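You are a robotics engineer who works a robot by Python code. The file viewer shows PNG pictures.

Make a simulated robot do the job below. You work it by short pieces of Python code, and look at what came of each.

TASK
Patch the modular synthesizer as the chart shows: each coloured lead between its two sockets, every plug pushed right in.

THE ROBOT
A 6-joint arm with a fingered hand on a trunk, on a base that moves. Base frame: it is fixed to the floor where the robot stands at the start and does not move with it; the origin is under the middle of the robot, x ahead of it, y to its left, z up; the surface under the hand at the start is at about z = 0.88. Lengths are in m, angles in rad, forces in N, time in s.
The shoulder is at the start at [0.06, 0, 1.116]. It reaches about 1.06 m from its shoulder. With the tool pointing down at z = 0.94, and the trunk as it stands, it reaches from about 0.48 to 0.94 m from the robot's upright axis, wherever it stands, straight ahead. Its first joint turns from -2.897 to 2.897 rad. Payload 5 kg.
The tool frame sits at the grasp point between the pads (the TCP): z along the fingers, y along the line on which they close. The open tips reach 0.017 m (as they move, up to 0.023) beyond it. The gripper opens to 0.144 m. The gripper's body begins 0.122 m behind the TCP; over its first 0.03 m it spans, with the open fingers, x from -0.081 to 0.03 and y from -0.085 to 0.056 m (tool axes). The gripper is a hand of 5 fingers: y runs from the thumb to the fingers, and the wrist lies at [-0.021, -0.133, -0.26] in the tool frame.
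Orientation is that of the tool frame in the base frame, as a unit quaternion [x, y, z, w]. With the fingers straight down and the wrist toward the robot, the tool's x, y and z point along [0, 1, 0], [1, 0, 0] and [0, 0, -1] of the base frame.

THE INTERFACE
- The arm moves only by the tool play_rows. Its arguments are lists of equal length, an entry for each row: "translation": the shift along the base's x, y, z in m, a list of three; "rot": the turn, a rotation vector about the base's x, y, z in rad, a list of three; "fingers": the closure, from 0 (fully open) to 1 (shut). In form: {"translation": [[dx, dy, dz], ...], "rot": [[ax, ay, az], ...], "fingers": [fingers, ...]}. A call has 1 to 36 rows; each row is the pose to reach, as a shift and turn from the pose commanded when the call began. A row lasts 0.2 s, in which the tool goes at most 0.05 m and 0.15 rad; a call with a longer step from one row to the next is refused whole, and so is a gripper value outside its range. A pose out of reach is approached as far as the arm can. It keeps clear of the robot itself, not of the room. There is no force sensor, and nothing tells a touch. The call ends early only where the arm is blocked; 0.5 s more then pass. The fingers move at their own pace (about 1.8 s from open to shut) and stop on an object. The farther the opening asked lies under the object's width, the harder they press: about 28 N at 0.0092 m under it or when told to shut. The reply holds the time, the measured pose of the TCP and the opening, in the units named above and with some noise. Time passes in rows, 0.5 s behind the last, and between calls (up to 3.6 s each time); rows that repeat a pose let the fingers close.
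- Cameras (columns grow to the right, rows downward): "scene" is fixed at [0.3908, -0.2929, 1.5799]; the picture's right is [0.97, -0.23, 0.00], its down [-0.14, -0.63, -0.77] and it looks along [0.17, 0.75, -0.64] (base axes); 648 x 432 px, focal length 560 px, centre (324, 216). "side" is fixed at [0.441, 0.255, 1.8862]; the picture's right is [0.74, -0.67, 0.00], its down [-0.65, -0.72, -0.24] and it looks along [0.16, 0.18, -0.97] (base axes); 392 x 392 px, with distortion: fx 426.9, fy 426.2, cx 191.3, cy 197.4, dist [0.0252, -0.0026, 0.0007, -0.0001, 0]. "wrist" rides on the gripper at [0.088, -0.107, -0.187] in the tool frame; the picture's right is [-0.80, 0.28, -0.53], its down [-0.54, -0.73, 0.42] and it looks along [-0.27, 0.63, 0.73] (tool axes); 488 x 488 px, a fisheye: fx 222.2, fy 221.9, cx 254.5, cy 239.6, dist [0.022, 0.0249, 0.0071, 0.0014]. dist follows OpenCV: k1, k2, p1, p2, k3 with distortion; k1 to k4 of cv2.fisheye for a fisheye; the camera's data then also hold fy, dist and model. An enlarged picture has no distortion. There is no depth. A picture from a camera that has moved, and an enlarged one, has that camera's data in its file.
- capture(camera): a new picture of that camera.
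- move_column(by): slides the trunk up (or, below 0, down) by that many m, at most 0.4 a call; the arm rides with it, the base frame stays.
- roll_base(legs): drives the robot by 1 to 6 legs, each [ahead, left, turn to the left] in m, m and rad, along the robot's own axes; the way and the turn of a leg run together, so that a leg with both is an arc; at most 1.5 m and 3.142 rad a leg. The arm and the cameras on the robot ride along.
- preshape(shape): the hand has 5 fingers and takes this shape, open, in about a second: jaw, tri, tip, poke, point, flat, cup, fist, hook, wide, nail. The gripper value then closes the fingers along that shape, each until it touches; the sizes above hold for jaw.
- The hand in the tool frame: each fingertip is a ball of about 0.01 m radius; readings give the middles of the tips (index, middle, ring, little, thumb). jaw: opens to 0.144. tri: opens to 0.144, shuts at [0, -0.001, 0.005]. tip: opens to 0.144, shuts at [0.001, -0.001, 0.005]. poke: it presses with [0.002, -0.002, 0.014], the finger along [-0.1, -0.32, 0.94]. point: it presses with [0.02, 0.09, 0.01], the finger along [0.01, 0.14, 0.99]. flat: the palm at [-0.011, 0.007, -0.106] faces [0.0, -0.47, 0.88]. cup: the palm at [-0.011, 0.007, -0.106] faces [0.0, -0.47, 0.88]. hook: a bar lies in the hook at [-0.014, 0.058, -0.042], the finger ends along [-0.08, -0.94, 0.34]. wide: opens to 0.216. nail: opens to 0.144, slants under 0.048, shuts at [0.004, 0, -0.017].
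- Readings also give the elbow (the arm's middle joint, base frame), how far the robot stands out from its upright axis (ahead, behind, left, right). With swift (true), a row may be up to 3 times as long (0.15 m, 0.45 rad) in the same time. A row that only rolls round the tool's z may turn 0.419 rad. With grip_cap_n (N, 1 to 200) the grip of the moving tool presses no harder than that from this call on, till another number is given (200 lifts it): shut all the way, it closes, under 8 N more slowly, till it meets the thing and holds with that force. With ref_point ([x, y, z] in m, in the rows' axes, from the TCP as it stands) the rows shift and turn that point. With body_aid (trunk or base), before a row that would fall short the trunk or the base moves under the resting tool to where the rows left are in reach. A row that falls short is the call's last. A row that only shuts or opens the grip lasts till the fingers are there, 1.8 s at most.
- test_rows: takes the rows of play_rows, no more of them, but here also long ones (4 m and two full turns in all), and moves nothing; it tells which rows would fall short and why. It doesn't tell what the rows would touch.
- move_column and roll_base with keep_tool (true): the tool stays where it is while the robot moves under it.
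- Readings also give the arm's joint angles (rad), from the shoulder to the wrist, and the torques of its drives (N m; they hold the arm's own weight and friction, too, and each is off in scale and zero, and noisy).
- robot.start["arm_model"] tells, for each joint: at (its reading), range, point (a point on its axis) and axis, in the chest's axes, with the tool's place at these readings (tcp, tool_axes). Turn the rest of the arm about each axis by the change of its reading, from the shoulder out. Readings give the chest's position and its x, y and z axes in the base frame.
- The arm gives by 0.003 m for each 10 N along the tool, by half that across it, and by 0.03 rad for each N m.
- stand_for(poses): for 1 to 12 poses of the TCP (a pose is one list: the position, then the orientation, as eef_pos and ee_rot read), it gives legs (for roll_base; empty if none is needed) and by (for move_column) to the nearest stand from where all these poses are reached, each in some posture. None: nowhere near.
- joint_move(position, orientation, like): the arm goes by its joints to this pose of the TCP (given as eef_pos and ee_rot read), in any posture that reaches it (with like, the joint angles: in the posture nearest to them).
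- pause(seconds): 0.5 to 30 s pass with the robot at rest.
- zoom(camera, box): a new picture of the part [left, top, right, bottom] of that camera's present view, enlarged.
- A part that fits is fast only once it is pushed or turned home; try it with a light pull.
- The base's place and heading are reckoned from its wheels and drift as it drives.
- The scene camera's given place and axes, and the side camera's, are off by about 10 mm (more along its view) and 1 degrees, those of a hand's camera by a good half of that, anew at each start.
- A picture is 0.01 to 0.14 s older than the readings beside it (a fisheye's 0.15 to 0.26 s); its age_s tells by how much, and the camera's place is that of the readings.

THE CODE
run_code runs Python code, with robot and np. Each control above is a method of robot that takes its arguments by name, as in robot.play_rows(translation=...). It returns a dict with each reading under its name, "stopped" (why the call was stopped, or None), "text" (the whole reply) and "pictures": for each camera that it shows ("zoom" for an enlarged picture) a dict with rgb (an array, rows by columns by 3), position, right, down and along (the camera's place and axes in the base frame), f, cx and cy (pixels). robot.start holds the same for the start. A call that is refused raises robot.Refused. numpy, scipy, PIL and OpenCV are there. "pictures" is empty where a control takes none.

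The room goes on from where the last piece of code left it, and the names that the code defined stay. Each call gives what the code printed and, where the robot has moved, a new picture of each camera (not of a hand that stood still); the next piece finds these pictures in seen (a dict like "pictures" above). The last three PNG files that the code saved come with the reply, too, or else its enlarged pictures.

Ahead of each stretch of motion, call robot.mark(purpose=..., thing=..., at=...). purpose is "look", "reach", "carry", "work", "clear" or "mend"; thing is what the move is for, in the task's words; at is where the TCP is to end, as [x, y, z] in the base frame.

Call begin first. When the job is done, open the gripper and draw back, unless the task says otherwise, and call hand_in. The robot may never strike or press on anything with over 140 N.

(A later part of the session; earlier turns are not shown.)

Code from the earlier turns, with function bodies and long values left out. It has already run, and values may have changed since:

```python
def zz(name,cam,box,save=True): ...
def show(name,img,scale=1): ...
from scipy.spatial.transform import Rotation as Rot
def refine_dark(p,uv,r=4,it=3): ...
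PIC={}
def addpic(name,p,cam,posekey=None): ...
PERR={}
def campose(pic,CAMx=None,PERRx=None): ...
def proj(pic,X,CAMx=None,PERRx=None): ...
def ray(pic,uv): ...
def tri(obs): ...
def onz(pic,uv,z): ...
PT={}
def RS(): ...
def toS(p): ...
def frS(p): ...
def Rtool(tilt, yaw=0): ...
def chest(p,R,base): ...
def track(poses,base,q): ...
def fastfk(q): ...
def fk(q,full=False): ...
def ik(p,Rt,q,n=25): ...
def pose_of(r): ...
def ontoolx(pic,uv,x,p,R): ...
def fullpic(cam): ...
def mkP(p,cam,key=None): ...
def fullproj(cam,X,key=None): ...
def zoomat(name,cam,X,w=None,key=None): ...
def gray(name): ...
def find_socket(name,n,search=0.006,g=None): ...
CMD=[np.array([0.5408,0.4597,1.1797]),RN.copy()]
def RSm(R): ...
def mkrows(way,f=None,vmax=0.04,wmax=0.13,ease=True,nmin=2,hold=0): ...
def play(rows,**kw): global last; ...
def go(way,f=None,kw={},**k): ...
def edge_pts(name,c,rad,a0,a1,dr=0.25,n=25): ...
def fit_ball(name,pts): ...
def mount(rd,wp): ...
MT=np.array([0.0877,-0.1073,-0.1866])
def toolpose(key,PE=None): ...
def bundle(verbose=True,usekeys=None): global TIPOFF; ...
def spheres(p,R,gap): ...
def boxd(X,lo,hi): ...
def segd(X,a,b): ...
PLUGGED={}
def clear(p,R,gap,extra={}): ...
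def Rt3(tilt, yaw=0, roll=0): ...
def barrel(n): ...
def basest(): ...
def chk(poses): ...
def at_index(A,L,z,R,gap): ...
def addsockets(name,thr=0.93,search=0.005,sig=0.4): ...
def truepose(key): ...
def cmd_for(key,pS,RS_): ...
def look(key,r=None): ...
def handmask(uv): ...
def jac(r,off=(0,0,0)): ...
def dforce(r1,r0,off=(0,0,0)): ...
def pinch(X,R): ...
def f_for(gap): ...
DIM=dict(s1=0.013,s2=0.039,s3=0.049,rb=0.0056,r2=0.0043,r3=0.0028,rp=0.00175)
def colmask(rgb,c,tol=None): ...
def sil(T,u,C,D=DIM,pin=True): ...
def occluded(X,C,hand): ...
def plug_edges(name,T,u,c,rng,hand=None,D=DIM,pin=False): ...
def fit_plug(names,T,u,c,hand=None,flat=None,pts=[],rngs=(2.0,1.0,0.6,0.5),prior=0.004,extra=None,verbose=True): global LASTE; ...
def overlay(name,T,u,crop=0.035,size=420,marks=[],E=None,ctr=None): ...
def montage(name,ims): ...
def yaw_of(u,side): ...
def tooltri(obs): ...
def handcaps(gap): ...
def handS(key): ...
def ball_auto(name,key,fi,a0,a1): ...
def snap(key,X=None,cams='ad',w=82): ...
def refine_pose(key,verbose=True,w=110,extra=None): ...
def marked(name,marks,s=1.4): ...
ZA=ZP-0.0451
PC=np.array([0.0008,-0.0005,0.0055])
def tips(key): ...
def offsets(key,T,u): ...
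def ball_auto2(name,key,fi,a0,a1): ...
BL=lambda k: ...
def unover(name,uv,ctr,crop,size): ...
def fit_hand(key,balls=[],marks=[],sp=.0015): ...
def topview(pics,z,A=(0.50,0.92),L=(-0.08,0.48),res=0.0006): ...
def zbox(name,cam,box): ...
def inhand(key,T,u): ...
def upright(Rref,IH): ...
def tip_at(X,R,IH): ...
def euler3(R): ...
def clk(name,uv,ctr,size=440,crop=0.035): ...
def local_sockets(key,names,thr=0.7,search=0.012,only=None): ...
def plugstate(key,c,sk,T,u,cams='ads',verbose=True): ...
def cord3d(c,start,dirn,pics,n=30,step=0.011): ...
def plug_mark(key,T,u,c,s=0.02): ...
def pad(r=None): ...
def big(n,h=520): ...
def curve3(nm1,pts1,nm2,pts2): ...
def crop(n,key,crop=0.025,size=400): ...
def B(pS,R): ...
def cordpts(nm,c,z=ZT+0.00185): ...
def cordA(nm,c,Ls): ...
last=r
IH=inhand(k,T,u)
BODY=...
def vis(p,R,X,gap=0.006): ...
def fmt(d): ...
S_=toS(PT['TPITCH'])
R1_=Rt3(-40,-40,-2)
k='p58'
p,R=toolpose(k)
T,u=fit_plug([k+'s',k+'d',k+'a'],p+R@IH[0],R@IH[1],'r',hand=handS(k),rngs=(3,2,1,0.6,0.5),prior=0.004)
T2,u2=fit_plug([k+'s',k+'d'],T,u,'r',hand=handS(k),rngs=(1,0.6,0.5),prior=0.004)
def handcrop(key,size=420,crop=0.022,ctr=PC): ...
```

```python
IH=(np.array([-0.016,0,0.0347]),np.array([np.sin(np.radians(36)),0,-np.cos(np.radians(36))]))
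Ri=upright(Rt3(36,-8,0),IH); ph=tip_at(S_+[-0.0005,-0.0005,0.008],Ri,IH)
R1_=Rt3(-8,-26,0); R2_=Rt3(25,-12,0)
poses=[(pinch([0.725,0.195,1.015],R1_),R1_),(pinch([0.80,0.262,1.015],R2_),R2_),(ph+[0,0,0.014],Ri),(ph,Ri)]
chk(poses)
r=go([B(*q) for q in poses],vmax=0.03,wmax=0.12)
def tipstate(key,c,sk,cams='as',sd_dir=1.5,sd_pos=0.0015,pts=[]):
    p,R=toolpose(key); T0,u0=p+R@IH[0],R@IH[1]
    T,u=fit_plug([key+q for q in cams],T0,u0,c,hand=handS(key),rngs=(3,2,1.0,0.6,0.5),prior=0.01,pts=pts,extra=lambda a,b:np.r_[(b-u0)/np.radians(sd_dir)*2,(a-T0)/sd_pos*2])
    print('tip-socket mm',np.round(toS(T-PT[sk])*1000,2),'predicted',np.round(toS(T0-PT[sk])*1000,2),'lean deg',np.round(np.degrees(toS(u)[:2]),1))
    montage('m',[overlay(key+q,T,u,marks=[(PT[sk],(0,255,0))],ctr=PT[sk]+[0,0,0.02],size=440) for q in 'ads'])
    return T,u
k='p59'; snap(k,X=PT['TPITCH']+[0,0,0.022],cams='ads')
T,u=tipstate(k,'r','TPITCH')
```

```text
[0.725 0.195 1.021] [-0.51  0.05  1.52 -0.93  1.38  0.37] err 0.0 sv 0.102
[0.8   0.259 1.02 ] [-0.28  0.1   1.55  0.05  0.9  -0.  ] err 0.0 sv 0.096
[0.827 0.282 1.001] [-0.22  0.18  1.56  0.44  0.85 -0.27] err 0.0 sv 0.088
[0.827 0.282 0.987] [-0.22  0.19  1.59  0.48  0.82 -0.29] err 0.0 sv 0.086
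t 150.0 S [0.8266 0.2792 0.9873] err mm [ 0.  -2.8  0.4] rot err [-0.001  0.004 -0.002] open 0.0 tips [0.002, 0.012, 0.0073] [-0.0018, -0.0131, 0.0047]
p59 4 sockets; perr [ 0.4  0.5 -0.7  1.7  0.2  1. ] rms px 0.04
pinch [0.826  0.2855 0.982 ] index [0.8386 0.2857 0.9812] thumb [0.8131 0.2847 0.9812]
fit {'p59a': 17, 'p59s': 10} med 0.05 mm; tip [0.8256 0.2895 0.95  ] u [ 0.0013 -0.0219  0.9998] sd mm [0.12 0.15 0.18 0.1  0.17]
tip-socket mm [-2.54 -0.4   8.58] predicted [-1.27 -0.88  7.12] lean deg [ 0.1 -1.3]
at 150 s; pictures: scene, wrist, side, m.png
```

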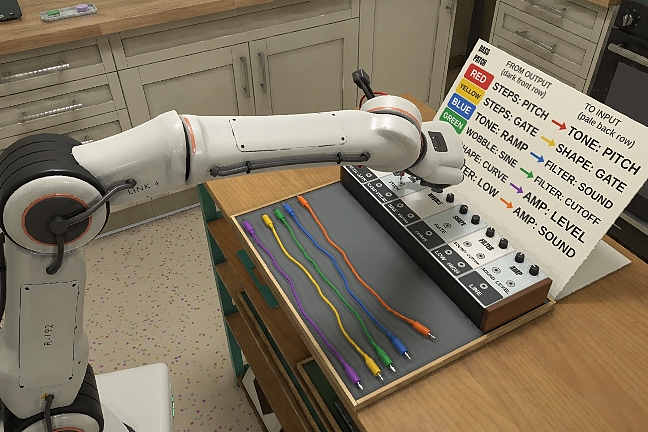

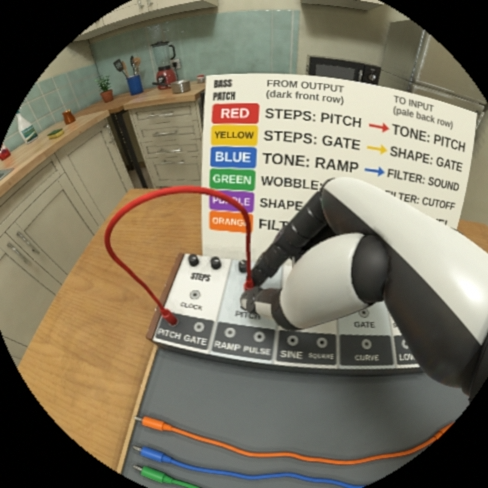

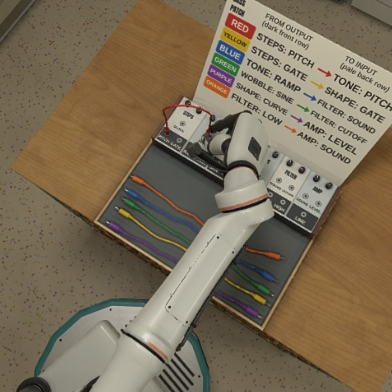

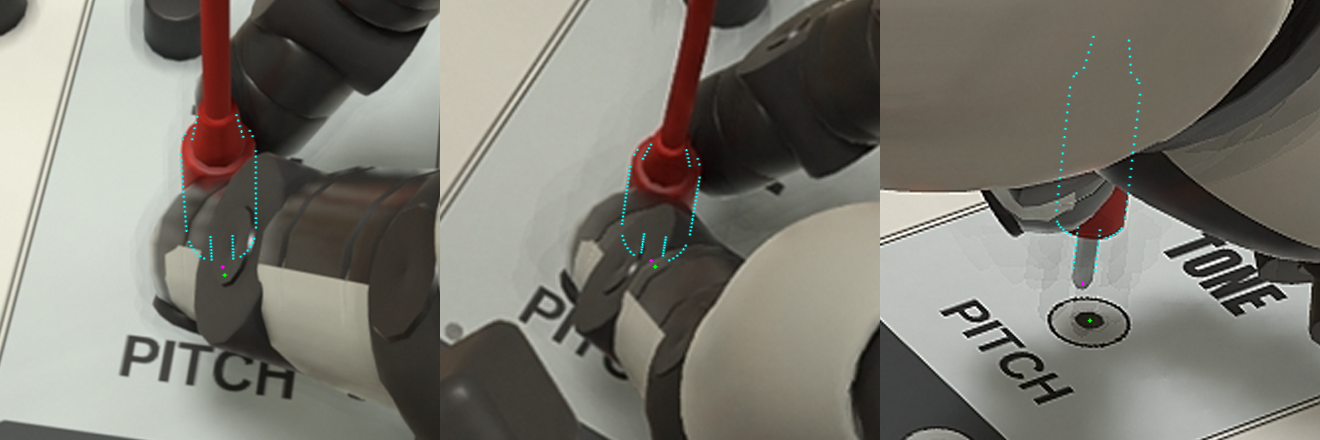

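```python
T,u=tipstate(k,'r','TPITCH',cams='ads')
ctr=PT['TPITCH']+[0,0,0.02]
print(DIM)
montage('m',[overlay(k+'a',T,u,ctr=T+u*0.04,crop=0.014,size=440,marks=[(T+u*0.049,(0,255,0))],E=LASTE),overlay(k+'d',T,u,ctr=T+u*0.04,crop=0.014,size=440,marks=[(T+u*0.049,(0,255,0))],E=LASTE),overlay(k+'s',T,u,ctr=T+u*0.002,crop=0.014,size=440,marks=[(PT['TPITCH'],(0,255,0))],E=LASTE)])
```

```text
fit {'p59a': 18, 'p59d': 22, 'p59s': 10} med 0.13 mm; tip [0.826  0.2903 0.9496] u [ 0.0039 -0.0405  0.9992] sd mm [0.15 0.21 0.23 0.13 0.22]
tip-socket mm [-2.17  0.41  8.15] predicted [-1.27 -0.88  7.12] lean deg [ 0.2 -2.3]
{'s1': 0.013, 's2': 0.039, 's3': 0.049, 'rb': 0.00545, 'r2': 0.0041, 'r3': 0.0026, 'rp': 0.00175}
at 150 s; pictures: m.png
```

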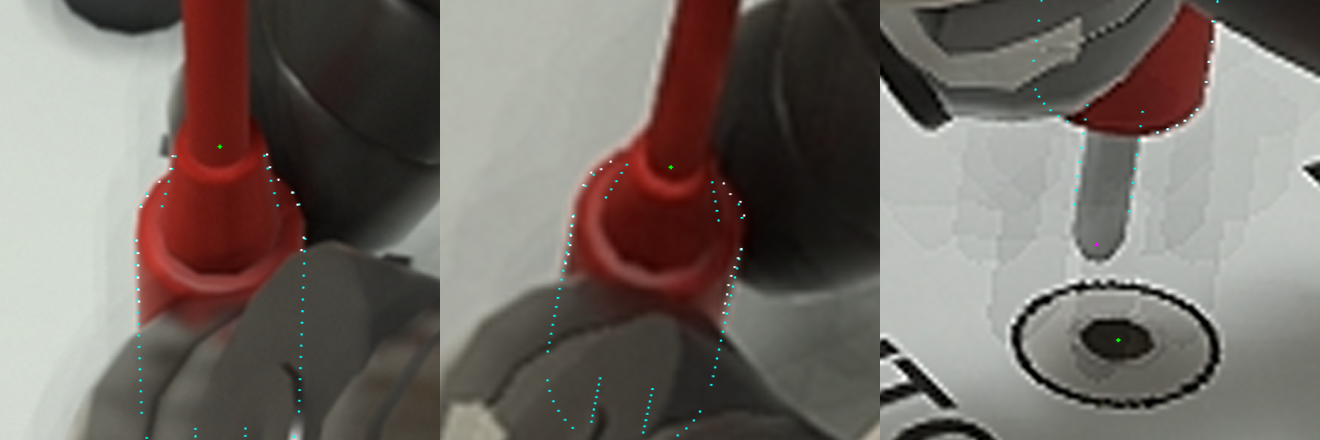

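```python
def align(T,u,sk,h,frac=1.0):
    """command that puts the tip h over socket sk with the plug upright"""
    ax=np.cross(u,[0,0,1.]); dR=Rot.from_rotvec(ax*frac).as_matrix()
    return (PT[sk]+[0,0,h]+dR@(CMD[0]-T),dR@CMD[1])
T=PT['TPITCH']+frS([-0.0023,0.0001,0.0083]); u=frS([0.003,-0.03,1.0])
r=go([align(T,u,'TPITCH',0.003)],nmin=2)
IH=inhand(k,T,u/np.linalg.norm(u))
k='p60'; snap(k,X=PT['TPITCH']+[0,0,0.018],cams='ads')
T,u=tipstate(k,'r','TPITCH',cams='ads')
def closeup(k,T,u,sk): montage('m',[overlay(k+'a',T,u,ctr=T+u*0.035,crop=0.018,size=440,marks=[(T+u*0.049,(0,255,0))]),overlay(k+'d',T,u,ctr=T+u*0.035,crop=0.018,size=440,marks=[(T+u*0.049,(0,255,0))]),overlay(k+'s',T,u,ctr=PT[sk]+[0,0,0.006],crop=0.016,size=440,marks=[(PT[sk],(0,255,0))])])
closeup(k,T,u,'TPITCH')
```

```text
t 150.8 S [0.8291 0.2816 0.9816] err mm [ 0.4 -1.4 -0.2] rot err [-0.001  0.007 -0.003] open 0.0 tips [0.002, 0.012, 0.0073] [-0.0018, -0.0131, 0.0047]
p60 4 sockets; perr [-1.2 -1.   2.2  2.7  1.   0.5] rms px 0.08
pinch [0.8277 0.2864 0.9788] index [0.8404 0.2867 0.978 ] thumb [0.8149 0.2857 0.9779]
fit {'p60a': 15, 'p60d': 24, 'p60s': 13} med 0.17 mm; tip [0.8274 0.2901 0.9442] u [ 0.0223 -0.0003  0.9998] sd mm [0.1  0.17 0.2  0.1  0.19]
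tip-socket mm [-0.7   0.23  2.73] predicted [-0.51  0.14  4.92] lean deg [ 1.3 -0. ]
at 151 s; pictures: scene, wrist, side, m.png
```

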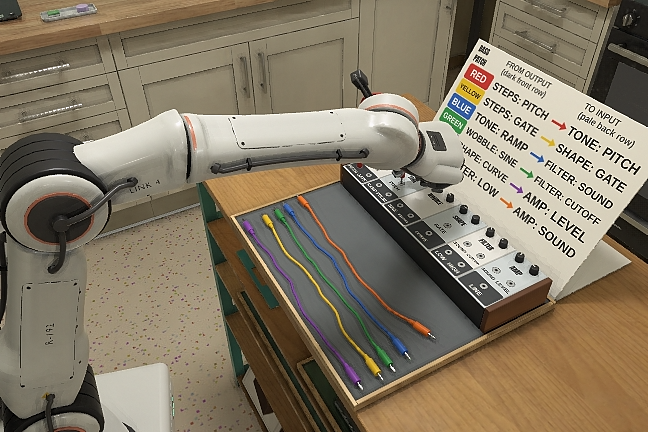

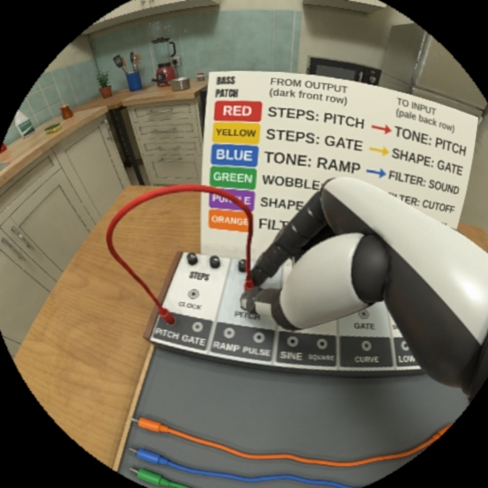

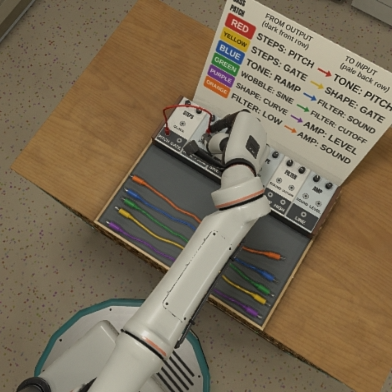

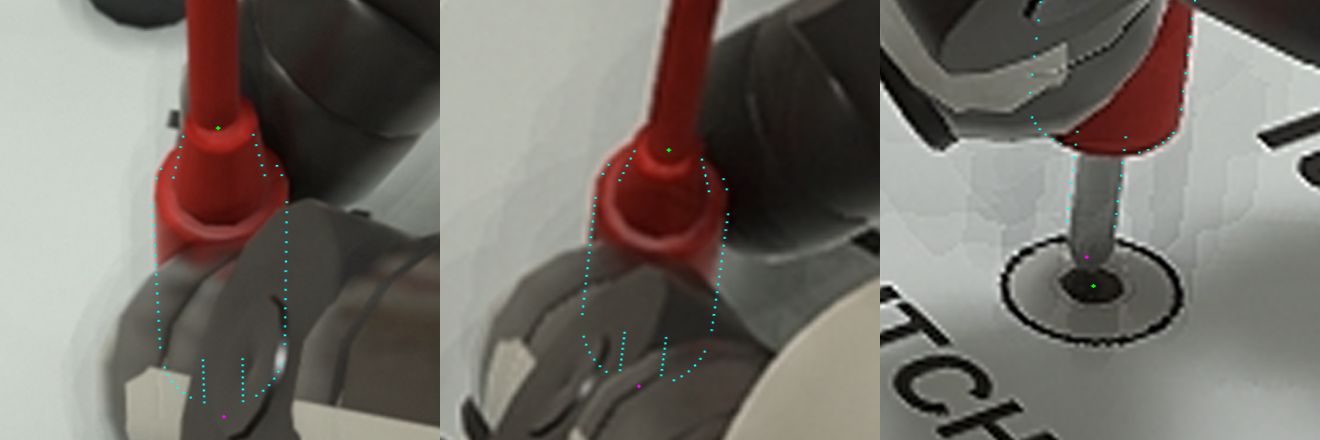

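```python
robot.mark(purpose='work',thing='red plug into TONE PITCH',at=(CMD[0]-[0,0,0.016]).tolist())
r0=last; IH=inhand(k,T,u)
d_=frS([0.0004,-0.0001,0])
r=go([(CMD[0]+d_+[0,0,-0.002],CMD[1]),(CMD[0]+d_+[0,0,-0.010],CMD[1])],vmax=0.004); print('pad',pad(),dforce(r,r0,PC))
k='p61'; snap(k,X=PT['TPITCH']+[0,0,0.014],cams='ads')
IH_=IH; T,u=tipstate(k,'r','TPITCH',cams='ads',sd_pos=0.003); closeup(k,T,u,'TPITCH')
```

```text
t 152.3 S [0.8278 0.2806 0.9737] err mm [-1.3 -2.3  1.9] rot err [ 0.002  0.007 -0.003] open 0.0 tips [0.0035, 0.0127, 0.0078] [-0.0002, -0.0121, 0.0053]
pad 0.0248 (array([-0.3765, -0.6713,  1.8684]), array([ 0.0602, -0.1798,  0.2874, -0.0176, -0.0114,  0.106 ]))
p61 4 sockets; perr [ -2.9   4.5   3.3 -10.7   1.8   2.8] rms px 0.3
pinch [0.8252 0.2884 0.97  ] index [0.8388 0.2901 0.9695] thumb [0.8136 0.289  0.9696]
fit {'p61a': 1, 'p61d': 15, 'p61s': 8} med 0.12 mm; tip [0.83   0.2942 0.9309] u [0.0374 0.0965 0.9946] sd mm [0.19 0.26 0.34 0.12 0.38]
tip-socket mm [  1.83   4.26 -10.52] predicted [-3.41  1.68 -6.11] lean deg [2.1 5.5]
at 153 s; pictures: scene, wrist, side, m.png
```

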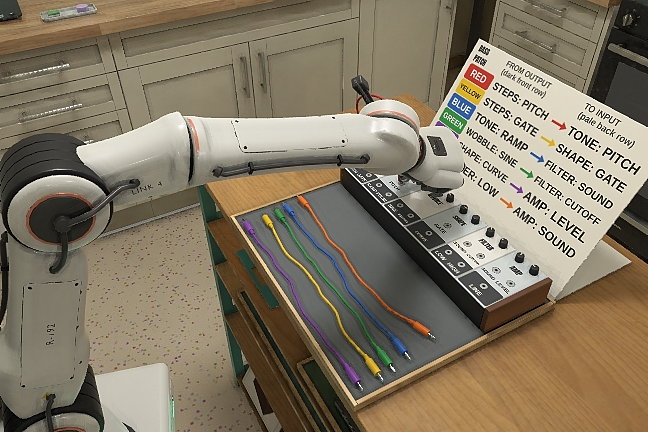

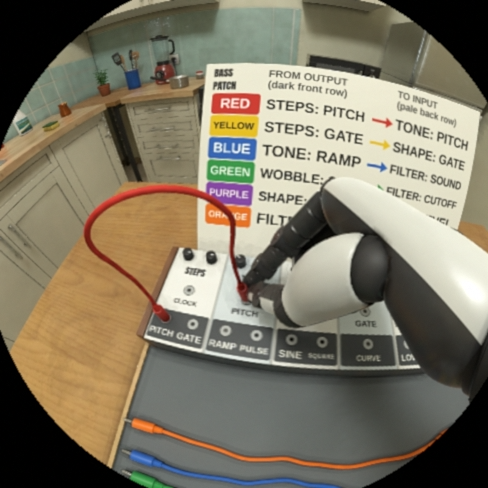

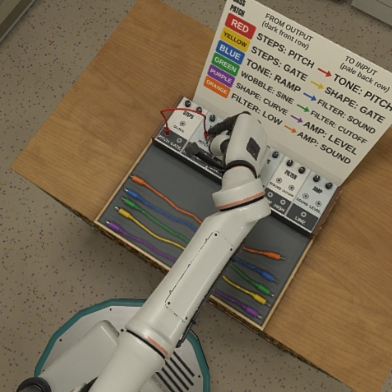

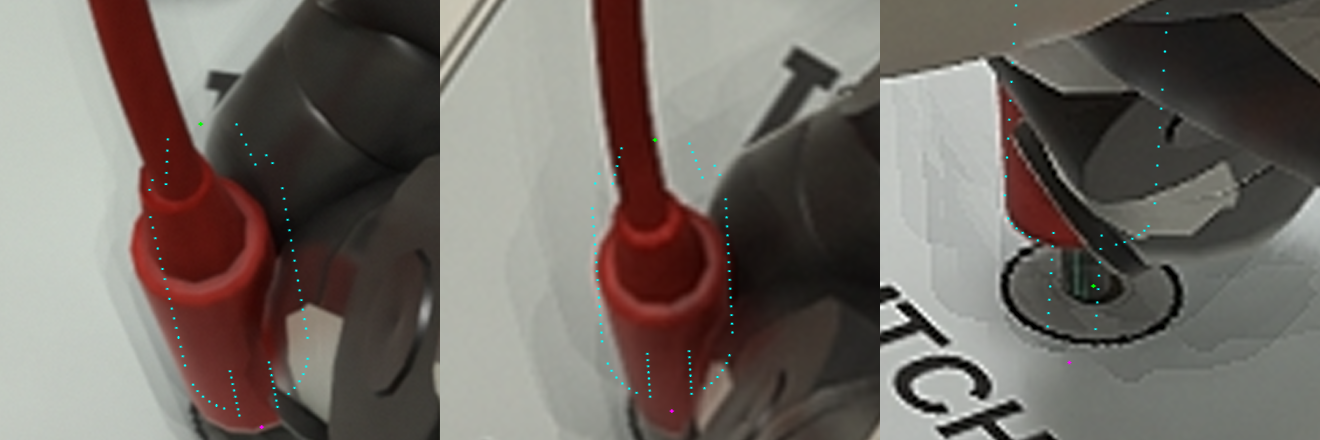

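```python
X=PT['TPITCH']+[0,0,0.014]
look(k); zoomat(k+'a','wrist',X,w=82,key=k); zoomat(k+'d','side',X,w=66); zoomat(k+'s','scene',X)
montage('m',[overlay(k+q,None,None,marks=[(PT['TPITCH'],(0,255,0))],ctr=X,size=500,crop=0.035) for q in 'ads'])
print(last['text'])
```

```text
clock: 152.3
eef_pos: [0.7218, 0.493, 0.9737]
ee_rot: [0.63, 0.718, 0.195, -0.222]
opening: 0.0
shape: tip
fingertips: [[0.0035, 0.0127, 0.0078], [-0.012, -0.0019, -0.0831], [-0.0355, -0.0056, -0.0938], [-0.0526, -0.0075, -0.1012], [-0.0002, -0.0121, 0.0053]]
joint angles: [-0.236, 0.192, 0.0, 1.607, 0.456, 0.787, -0.278]
joint torques: [-1.73, -16.15, -1.21, -21.68, 1.16, -1.64, 0.03]
elbow: [0.2098, 0.2186, 1.23]
joints allow a turn about the tool's z of: [1.571, -1.92]
trunk travel left (down, up): [-0.3, 0.29]
robot x, y, heading: [0.0485, 0.1895, 0.0]
stands out: [0.744, 0.319, 0.324, 0.319]
chest position: [0.0502, 0.1942, 0.8917]
chest axes: [[1.0, -0.0007, -0.0009], [0.0007, 1.0, -0.0008], [0.0009, 0.0008, 1.0]]
at 153 s; pictures: m.png
```

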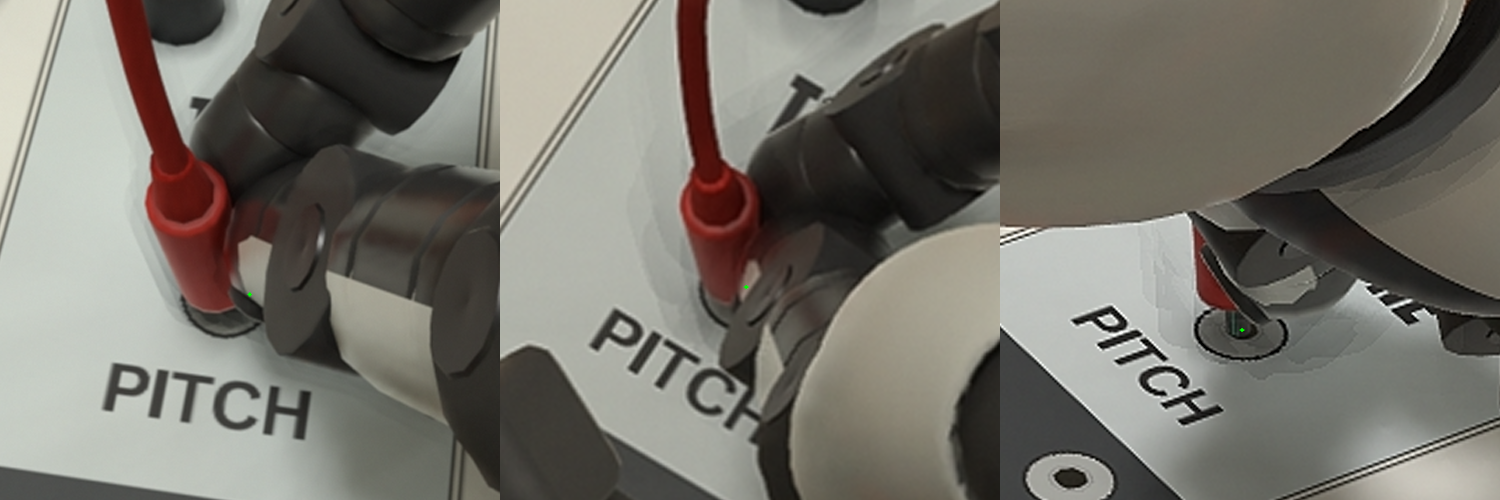

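```python
c_=robot.capture(camera='wrist'); print({a:b for a,b in c_.items() if a not in('pictures','text')})
PERR[k]=np.zeros(6); refine_pose(k)
X=PT['TPITCH']+[0,0,0.014]
def un(n,uv,size=500,crop=0.035): return unover(n,np.array(uv,float),X,crop,size)
E1=tri([(k+'a',un(k+'a',(174,160))),(k+'d',un(k+'d',(709-500,172)))]); print('relief end',toS(E1-PT['TPITCH'])*1000)
u0=E1-PT['TPITCH']; u0/=np.linalg.norm(u0)
def insock(sk,sd=0.0005):
    return lambda a,b:((a+b*((PT[sk][2]-a[2])/b[2]))-PT[sk])[:2]/sd
T,u=fit_plug([k+q for q in 'ads'],PT['TPITCH']-u0*0.006,u0,'r',hand=None,rngs=(3,2,1.0,0.6,0.5),prior=0.01,extra=insock('TPITCH'))
print('tip-socket',toS(T-PT['TPITCH'])*1000,'lean',np.degrees(toS(u)[:2]))
p,R=toolpose(k); print('pinch-socket',toS(p+R@PC-PT['TPITCH'])*1000); offsets(k,T,u)
montage('m',[overlay(k+q,T,u,marks=[(PT['TPITCH'],(0,255,0)),(p+R@PC,(255,255,0))],ctr=X,size=500,crop=0.03) for q in 'ads'])
```

```text
{'stopped': None, 'taken': ''}
p61 5 sockets; perr [-0.3  0.2 -0.8  0.2  1.6 -1.5] rms px 0.04
relief end [-2.2829  7.6162 39.6448]
fit {'p61a': 18, 'p61d': 43, 'p61s': 10} med 0.14 mm; tip [0.8292 0.2895 0.9351] u [-0.1001  0.1187  0.9879] sd mm [0.08 0.11 0.18 0.11 0.12]
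tip-socket [ 1.058  -0.4206 -6.3775] lean [-5.7374  6.8025]
pinch-socket [ 0.6382 -6.0807 26.7887]
s [0.0297 0.032 ] offs [ 0.0162 -0.0071  0.0025] [-0.0087 -0.0082  0.0001] wedge 33.7 pin in tool [-0.0132 -0.001   0.0361] [-0.6411  0.1135  0.759 ]
at 153 s; pictures: m.png
```

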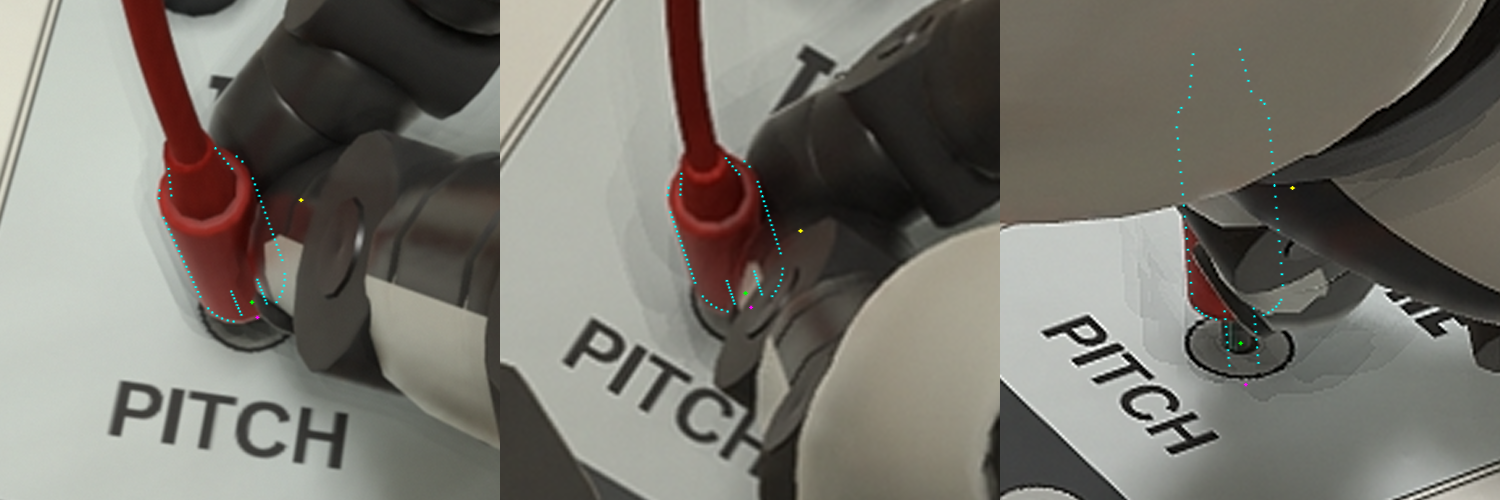

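```python
robot.mark(purpose='mend',thing='red plug in TONE PITCH',at=(CMD[0]+frS([-0.001,0.007,0])).tolist())
r=go([(CMD[0]+[0,0,0.001],CMD[1])],f=f_for(0.02),nmin=3)
k='p62'; snap(k,X=X,cams='ads')
T,u=fit_plug([k+q for q in 'ads'],T,u,'r',hand=handS(k),rngs=(3,2,1.0,0.6,0.5),prior=0.01,extra=insock('TPITCH'))
print('tip-socket',toS(T-PT['TPITCH'])*1000,'lean',np.degrees(toS(u)[:2]))
p,R=toolpose(k); print('pinch-socket',toS(p+R@PC-PT['TPITCH'])*1000); offsets(k,T,u)
montage('m',[overlay(k+q,T,u,marks=[(PT['TPITCH'],(0,255,0))]+[(x,(255,255,0)) for x in tips(k)],ctr=X,size=500,crop=0.035) for q in 'ads'])
```

```text
t 154.4 S [0.8279 0.2811 0.9737] err mm [-1.3 -1.8  0.9] rot err [-0.001  0.007 -0.003] open 0.0212 tips [0.0008, 0.0206, 0.006] [-0.0003, -0.0219, 0.0041]
p62 4 sockets; perr [-1.   1.2 -1.1  0.5  3.3 -1.3] rms px 0.04
pinch [0.8282 0.287  0.9679] index [0.8491 0.2843 0.9675] thumb [0.8068 0.2883 0.9685]
fit {'p62a': 30, 'p62d': 53, 'p62s': 25} med 0.17 mm; tip [0.8284 0.2899 0.9357] u [ 0.0283 -0.0302  0.9991] sd mm [0.06 0.06 0.1  0.08 0.1 ]
tip-socket [ 0.231   0.0077 -5.7715] lean [ 1.6235 -1.7295]
pinch-socket [ 0.084  -2.8925 26.4978]
s [0.0316 0.0312] offs [ 0.02   -0.0042 -0.0007] [-0.0223 -0.0001  0.0006] wedge 6.0 pin in tool [-0.015  -0.0008  0.0338] [-0.543  -0.0322  0.8391]
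at 154 s; pictures: scene, wrist, side, m.png
```

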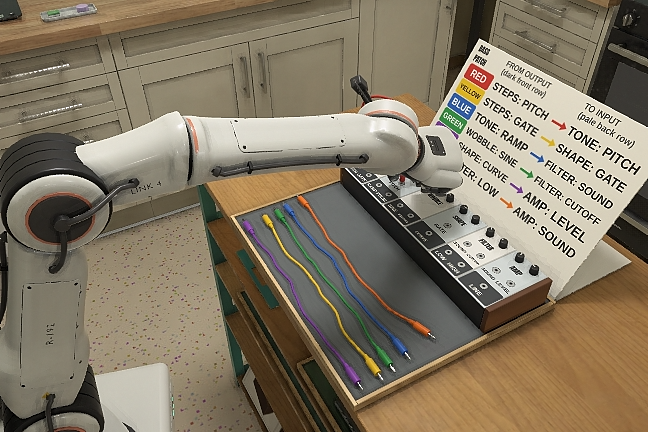

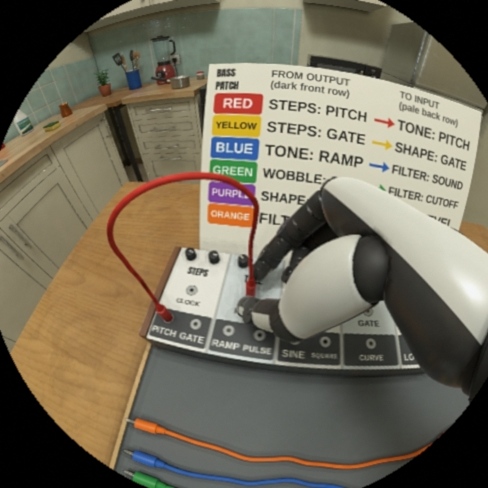

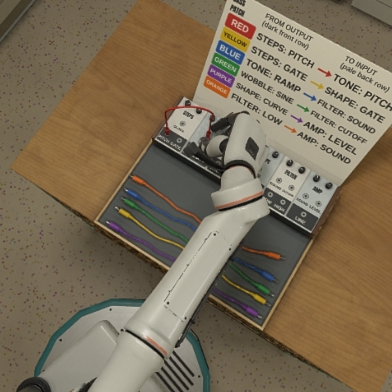

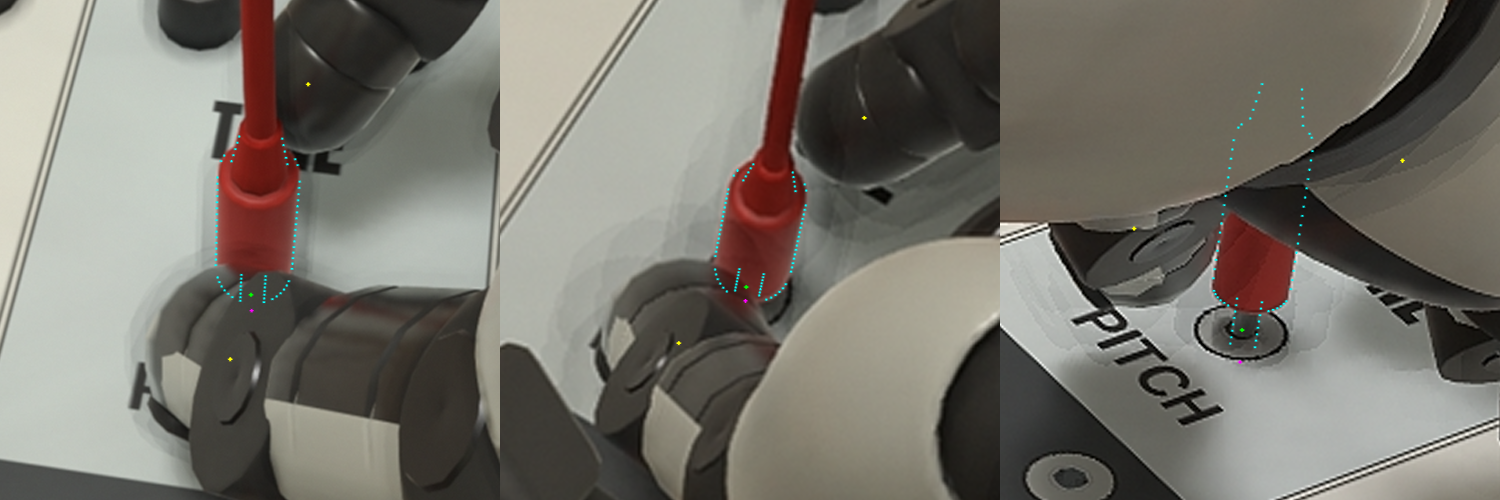

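```python
robot.mark(purpose='work',thing='red plug into TONE PITCH',at=(CMD[0]).tolist())
d_=PT['TPITCH']+frS([0.0004,-0.0006,0.0340])-(p+R@PC)
r=go([(CMD[0]+d_,CMD[1])],f=f_for(0.016),nmin=2)
r0=go([(CMD[0],CMD[1])],f=1.0,nmin=3,kw=dict(grip_cap_n=16)); print('pad',pad())
def sockstate(k,c,sk,T,u,cams='ads',show_=True):
    X=PT[sk]+[0,0,0.014]; snap(k,X=X,cams='ads')
    T,u=fit_plug([k+q for q in cams],T,u,c,hand=handS(k),rngs=(3,2,1.0,0.6,0.5),prior=0.01,extra=insock(sk))
    p,R=toolpose(k); print('tip-socket',np.round(toS(T-PT[sk])*1000,1),'lean',np.round(np.degrees(toS(u)[:2]),1),'pinch-socket',np.round(toS(p+R@PC-PT[sk])*1000,1)); offsets(k,T,u)
    if show_: montage('m',[overlay(k+q,T,u,marks=[(PT[sk],(0,255,0))]+[(x,(255,255,0)) for x in tips(k)],ctr=X,size=460,crop=0.032) for q in 'ads'])
    return T,u
T,u=sockstate('p63','r','TPITCH',T,u)
```

```text
t 155.3 S [0.8288 0.284  0.981 ] err mm [-0.7 -1.2  0.7] rot err [-0.001  0.008 -0.004] open 0.0156 tips [0.0008, 0.0137, 0.0045] [0.0002, -0.0158, 0.0038]
t 157.1 S [0.8288 0.2842 0.9807] err mm [-0.7 -1.1  0.4] rot err [-0.001  0.007 -0.003] open 0.0036 tips [0.0024, 0.0119, 0.006] [0.0002, -0.0127, 0.0041]
pad 0.0246
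p63 5 sockets; perr [-0.7  0.4 -0.5 -0.3  1.6 -1.4] rms px 0.1
pinch [0.8286 0.2892 0.9763] index [0.8411 0.289  0.9769] thumb [0.8163 0.2896 0.9771]
fit {'p63a': 6, 'p63d': 19, 'p63s': 30} med 0.07 mm; tip [0.8287 0.2907 0.9352] u [ 0.0026 -0.0779  0.997 ] sd mm [0.09 0.16 0.21 0.09 0.2 ]
tip-socket [ 0.6  0.8 -6.2] lean [ 0.1 -4.5] pinch-socket [ 0.4 -0.7 34.9]
s [0.0406 0.0408] offs [0.0123 0.0019 0.0001] [-0.0124  0.0026  0.0002] wedge 10.4 pin in tool [-0.0211 -0.0006  0.0403] [-0.4995 -0.0155  0.8662]
at 157 s; pictures: scene, wrist, side, m.png
```

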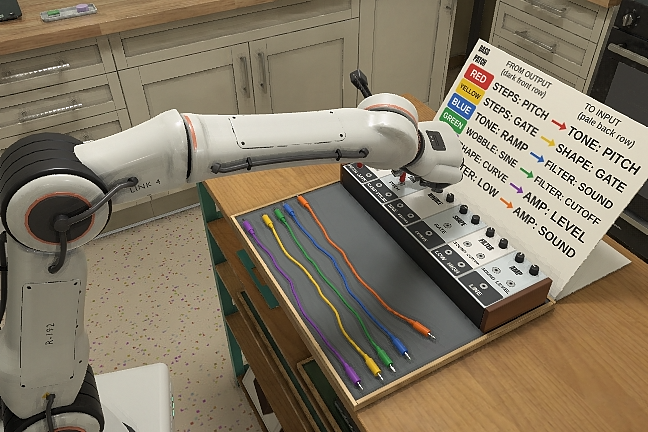

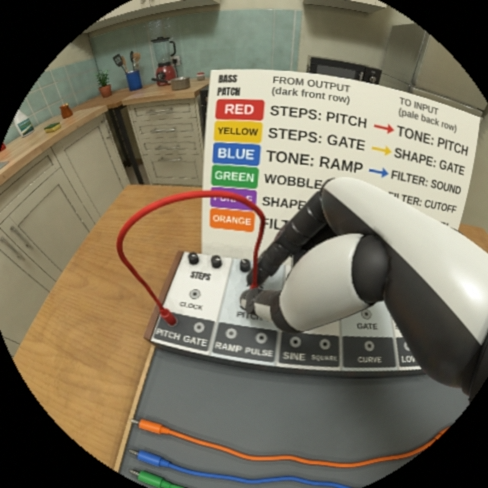

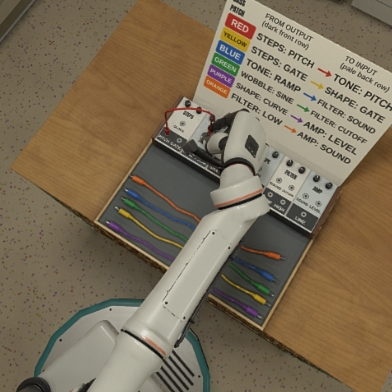

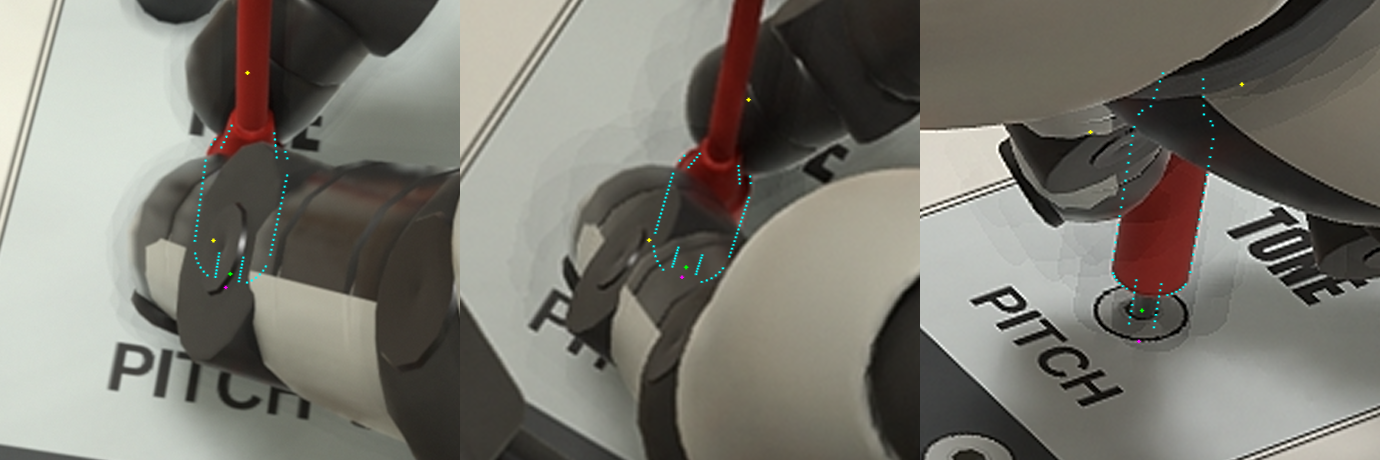

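```python
r=go([(CMD[0]+frS([0,0.0015,-0.003]),CMD[1]),(CMD[0]+frS([0,0.002,-0.0125]),CMD[1])],vmax=0.005); print('pad',pad(),dforce(r,r0,PC))
T,u=sockstate('p64','r','TPITCH',PT['TPITCH']-np.array([0,0,0.012]),np.array([0,0,1.]))
```

```text
t 158.5 S [0.8281 0.2858 0.9724] err mm [-1.3 -1.4  4.6] rot err [ 0.001  0.001 -0.002] open 0.0036 tips [0.0024, 0.0119, 0.006] [0.0001, -0.0146, 0.0038]
pad 0.0265 (array([0.0615, 0.2478, 6.6623]), array([-0.2514, -1.2177,  1.2783,  0.1021, -0.186 , -0.0331]))
p64 5 sockets; perr [-0.9  1.   1.7 -0.4  0.4 -1. ] rms px 0.07
pinch [0.8285 0.2902 0.9705] index [0.841  0.29   0.9711] thumb [0.8143 0.2907 0.9714]
fit {'p64a': 5, 'p64d': 20, 'p64s': 29} med 0.1 mm; tip [0.8288 0.291  0.9285] u [ 0.     -0.0488  0.9988] sd mm [0.1  0.17 0.23 0.1  0.24]
tip-socket [  0.7   1.1 -13. ] lean [ 0.  -2.8] pinch-socket [ 0.4  0.3 29. ]
s [0.0416 0.0419] offs [0.0123 0.0016 0.0001] [-0.0144  0.0023  0.0001] wedge 8.1 pin in tool [-0.0224 -0.0006  0.0405] [-0.5271 -0.0134  0.8497]
at 158 s; pictures: scene, wrist, side, m.png
```

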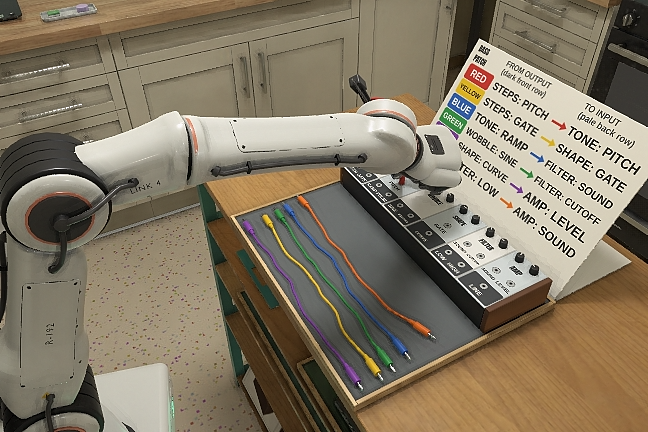

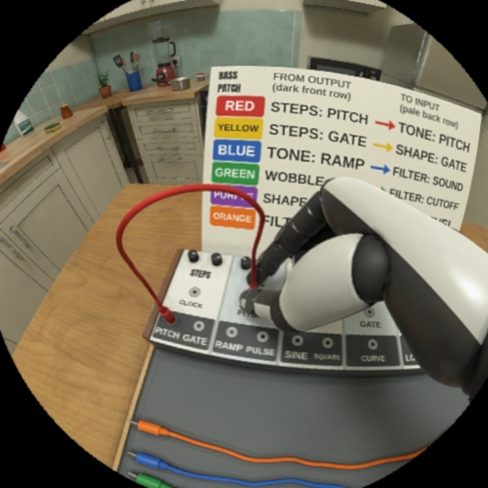

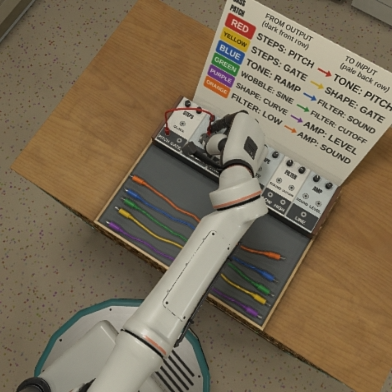

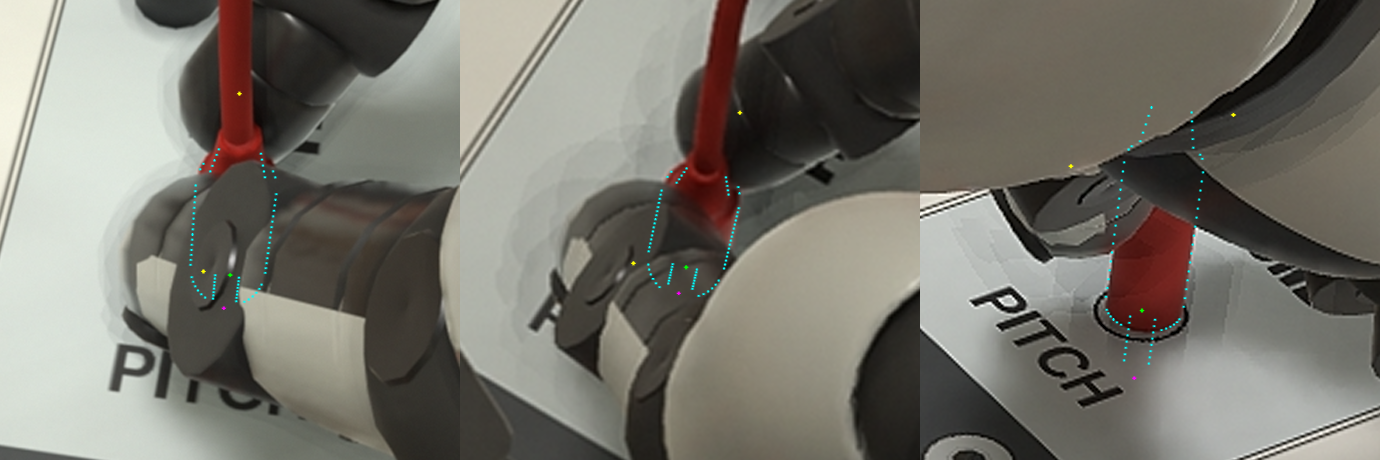

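```python
r=go([(CMD[0]+frS([0,0.0003,-0.003]),CMD[1])],nmin=1); print('pad',pad(),dforce(r,r0,PC))
zoomat('q1','scene',PT['TPITCH']+[0,0,0.014])
robot.mark(purpose='clear',thing='red plug in TONE PITCH',at=(CMD[0]+[0,0,0.04]).tolist())
r=go([(CMD[0]+[0,0,0.006],CMD[1])],f=f_for(0.02),nmin=3)
PLUGGED['TPITCH']='r'
k='p65'; look(k); zoomat(k+'s','scene',PT['TPITCH']+[0,0,0.014]); zoomat('q2','scene',PT['PITCHo']+[0,0,0.014])
def sockcrop(n,sk,size=330): return overlay(n,None,None,ctr=PT[sk]+[0,0,0.004],crop=0.012,size=size)
montage('m',[sockcrop('p64s','TPITCH'),sockcrop('q1','TPITCH'),sockcrop(k+'s','TPITCH'),sockcrop('q2','PITCHo')])
```

```text
t 159.1 S [0.8276 0.2851 0.9717] err mm [-1.9 -2.4  6.9] rot err [ 0.001  0.001 -0.004] open 0.0038 tips [0.0024, 0.0119, 0.006] [0.0001, -0.0146, 0.0038]
pad 0.0265 (array([2.1308, 1.6349, 9.2459]), array([-0.2387, -1.7109,  1.9192,  0.2441, -0.2737, -0.142 ]))
t 160.1 S [0.8288 0.2863 0.9713] err mm [-0.7 -1.3  0.5] rot err [-0.002  0.004 -0.002] open 0.0208 tips [0.0007, 0.0191, 0.0053] [0.0006, -0.0217, 0.0039]
at 160 s; pictures: scene, wrist, side, m.png
```

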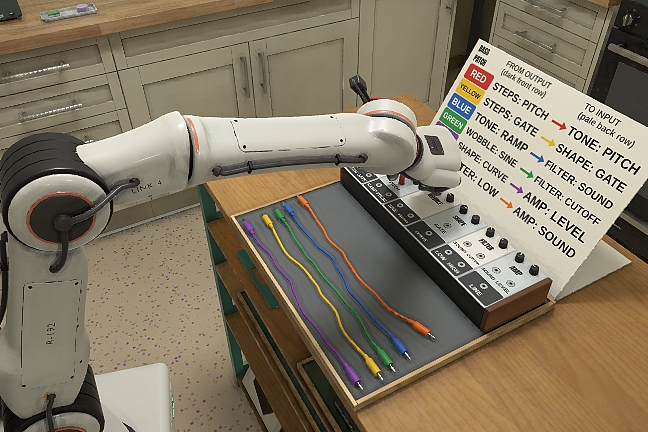

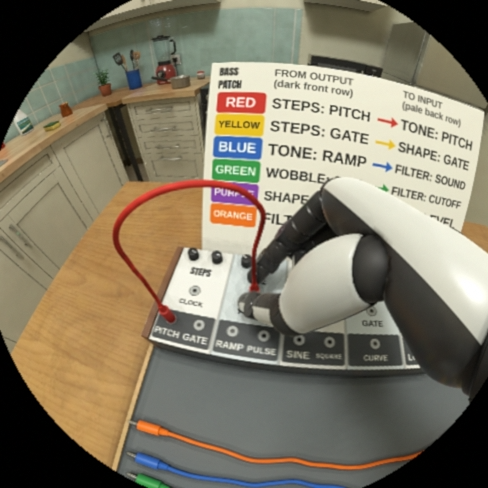

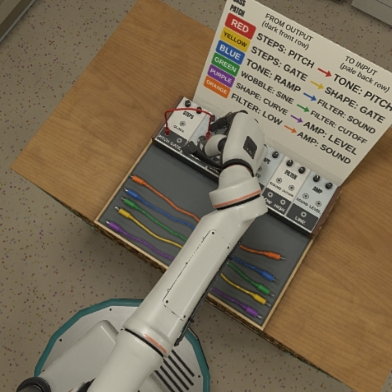

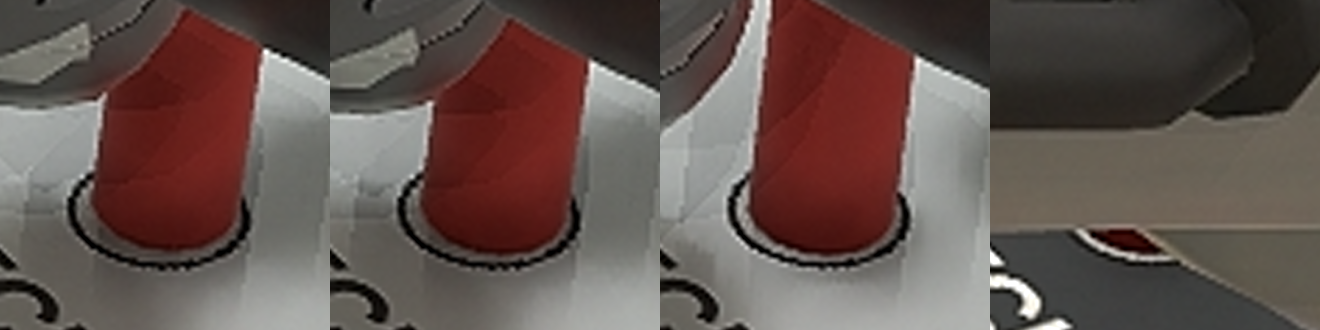

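```python
zoomat('Rs','scene',frS([0.59,0.0,ZA])); zoomat('Rs2','scene',frS([0.66,0.0,ZA])); zoomat('Rd','side',frS([0.585,0.0,ZA]),w=66); zoomat('Rd2','side',frS([0.665,0.0,ZA]),w=66)
zoomat('Ls','scene',frS([0.60,0.36,ZA]))
PLS={}
def init_plug(nm,c,A,L,side):
    X=cordpts(nm,c,ZA); X=X[(np.abs(X[:,0]-A)<0.02)&(np.abs(X[:,1]-L)<0.05)]
    sg=1 if side=='L' else -1; e=np.percentile(X[:,1]*sg,99.5)*sg
    Bq=X[np.abs(X[:,1]-e)<0.026]; m=Bq.mean(0); return m
for c,A,nms in [('o',0.688,['Rs2','Rd2']),('b',0.632,['Rs','Rd']),('g',0.601,['Rs','Rd']),('y',0.578,['Rs','Rd']),('p',0.545,['Rs','Rd'])]:
    m=init_plug(nms[1],c,A,0.0,'R'); u0=frS([-0.15 if c=='o' else 0,1,0]); u0/=np.linalg.norm(u0)
    T_,u_=fit_plug(nms,frS(m)-u0*0.026,u0,c,flat=ZA,rngs=(4,3,2,1,0.6,0.5),prior=0.01); PLS[c+'R']=(T_,u_); print(c,'R mid',toS(T_+u_*0.026),'yaw',round(yaw_of(u_,'R'),1))
tv=topview(['Rd','Rd2'],ZA,A=(0.51,0.72),L=(-0.07,0.08),res=0.0003)
montage('m',[overlay('Rs',*PLS[c+'R'],size=300) for c in 'bgyp']+[overlay('Rs2',*PLS['oR'],size=300)]); show('tv',tv)
```

```text
fit {'Rs2': 58, 'Rd2': 58} med 0.1 mm; tip [ 0.6878 -0.0084  0.8965] u [-0.2835  0.959   0.0022] sd mm [0.04 0.04 0.08 0.14 0.11]
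o R mid [0.6804 0.0165 0.8966] yaw 16.5
fit {'Rs': 58, 'Rd': 58} med 0.1 mm; tip [ 0.6331 -0.0205  0.8966] u [-0.0128  0.9999 -0.0048] sd mm [0.04 0.05 0.09 0.16 0.15]
b R mid [0.6328 0.0055 0.8965] yaw 0.7
fit {'Rs': 58, 'Rd': 58} med 0.09 mm; tip [ 0.6017 -0.0272  0.8964] u [ 0.008   1.     -0.0038] sd mm [0.03 0.05 0.08 0.13 0.14]
g R mid [ 0.6019 -0.0012  0.8963] yaw -0.5
fit {'Rs': 15, 'Rd': 14} med 0.22 mm; tip [ 0.588  -0.0508  0.8963] u [-0.246   0.9693 -0.0023] sd mm [0.14 0.2  0.13 0.25 0.18]
y R mid [ 0.5816 -0.0256  0.8962] yaw 14.2
fit {'Rs': 58, 'Rd': 58} med 0.09 mm; tip [ 0.5463 -0.0293  0.8963] u [-0.0145  0.9999  0.0024] sd mm [0.03 0.05 0.08 0.12 0.15]
p R mid [ 0.5459 -0.0033  0.8964] yaw 0.8
at 160 s; pictures: m.png, tv.png
```

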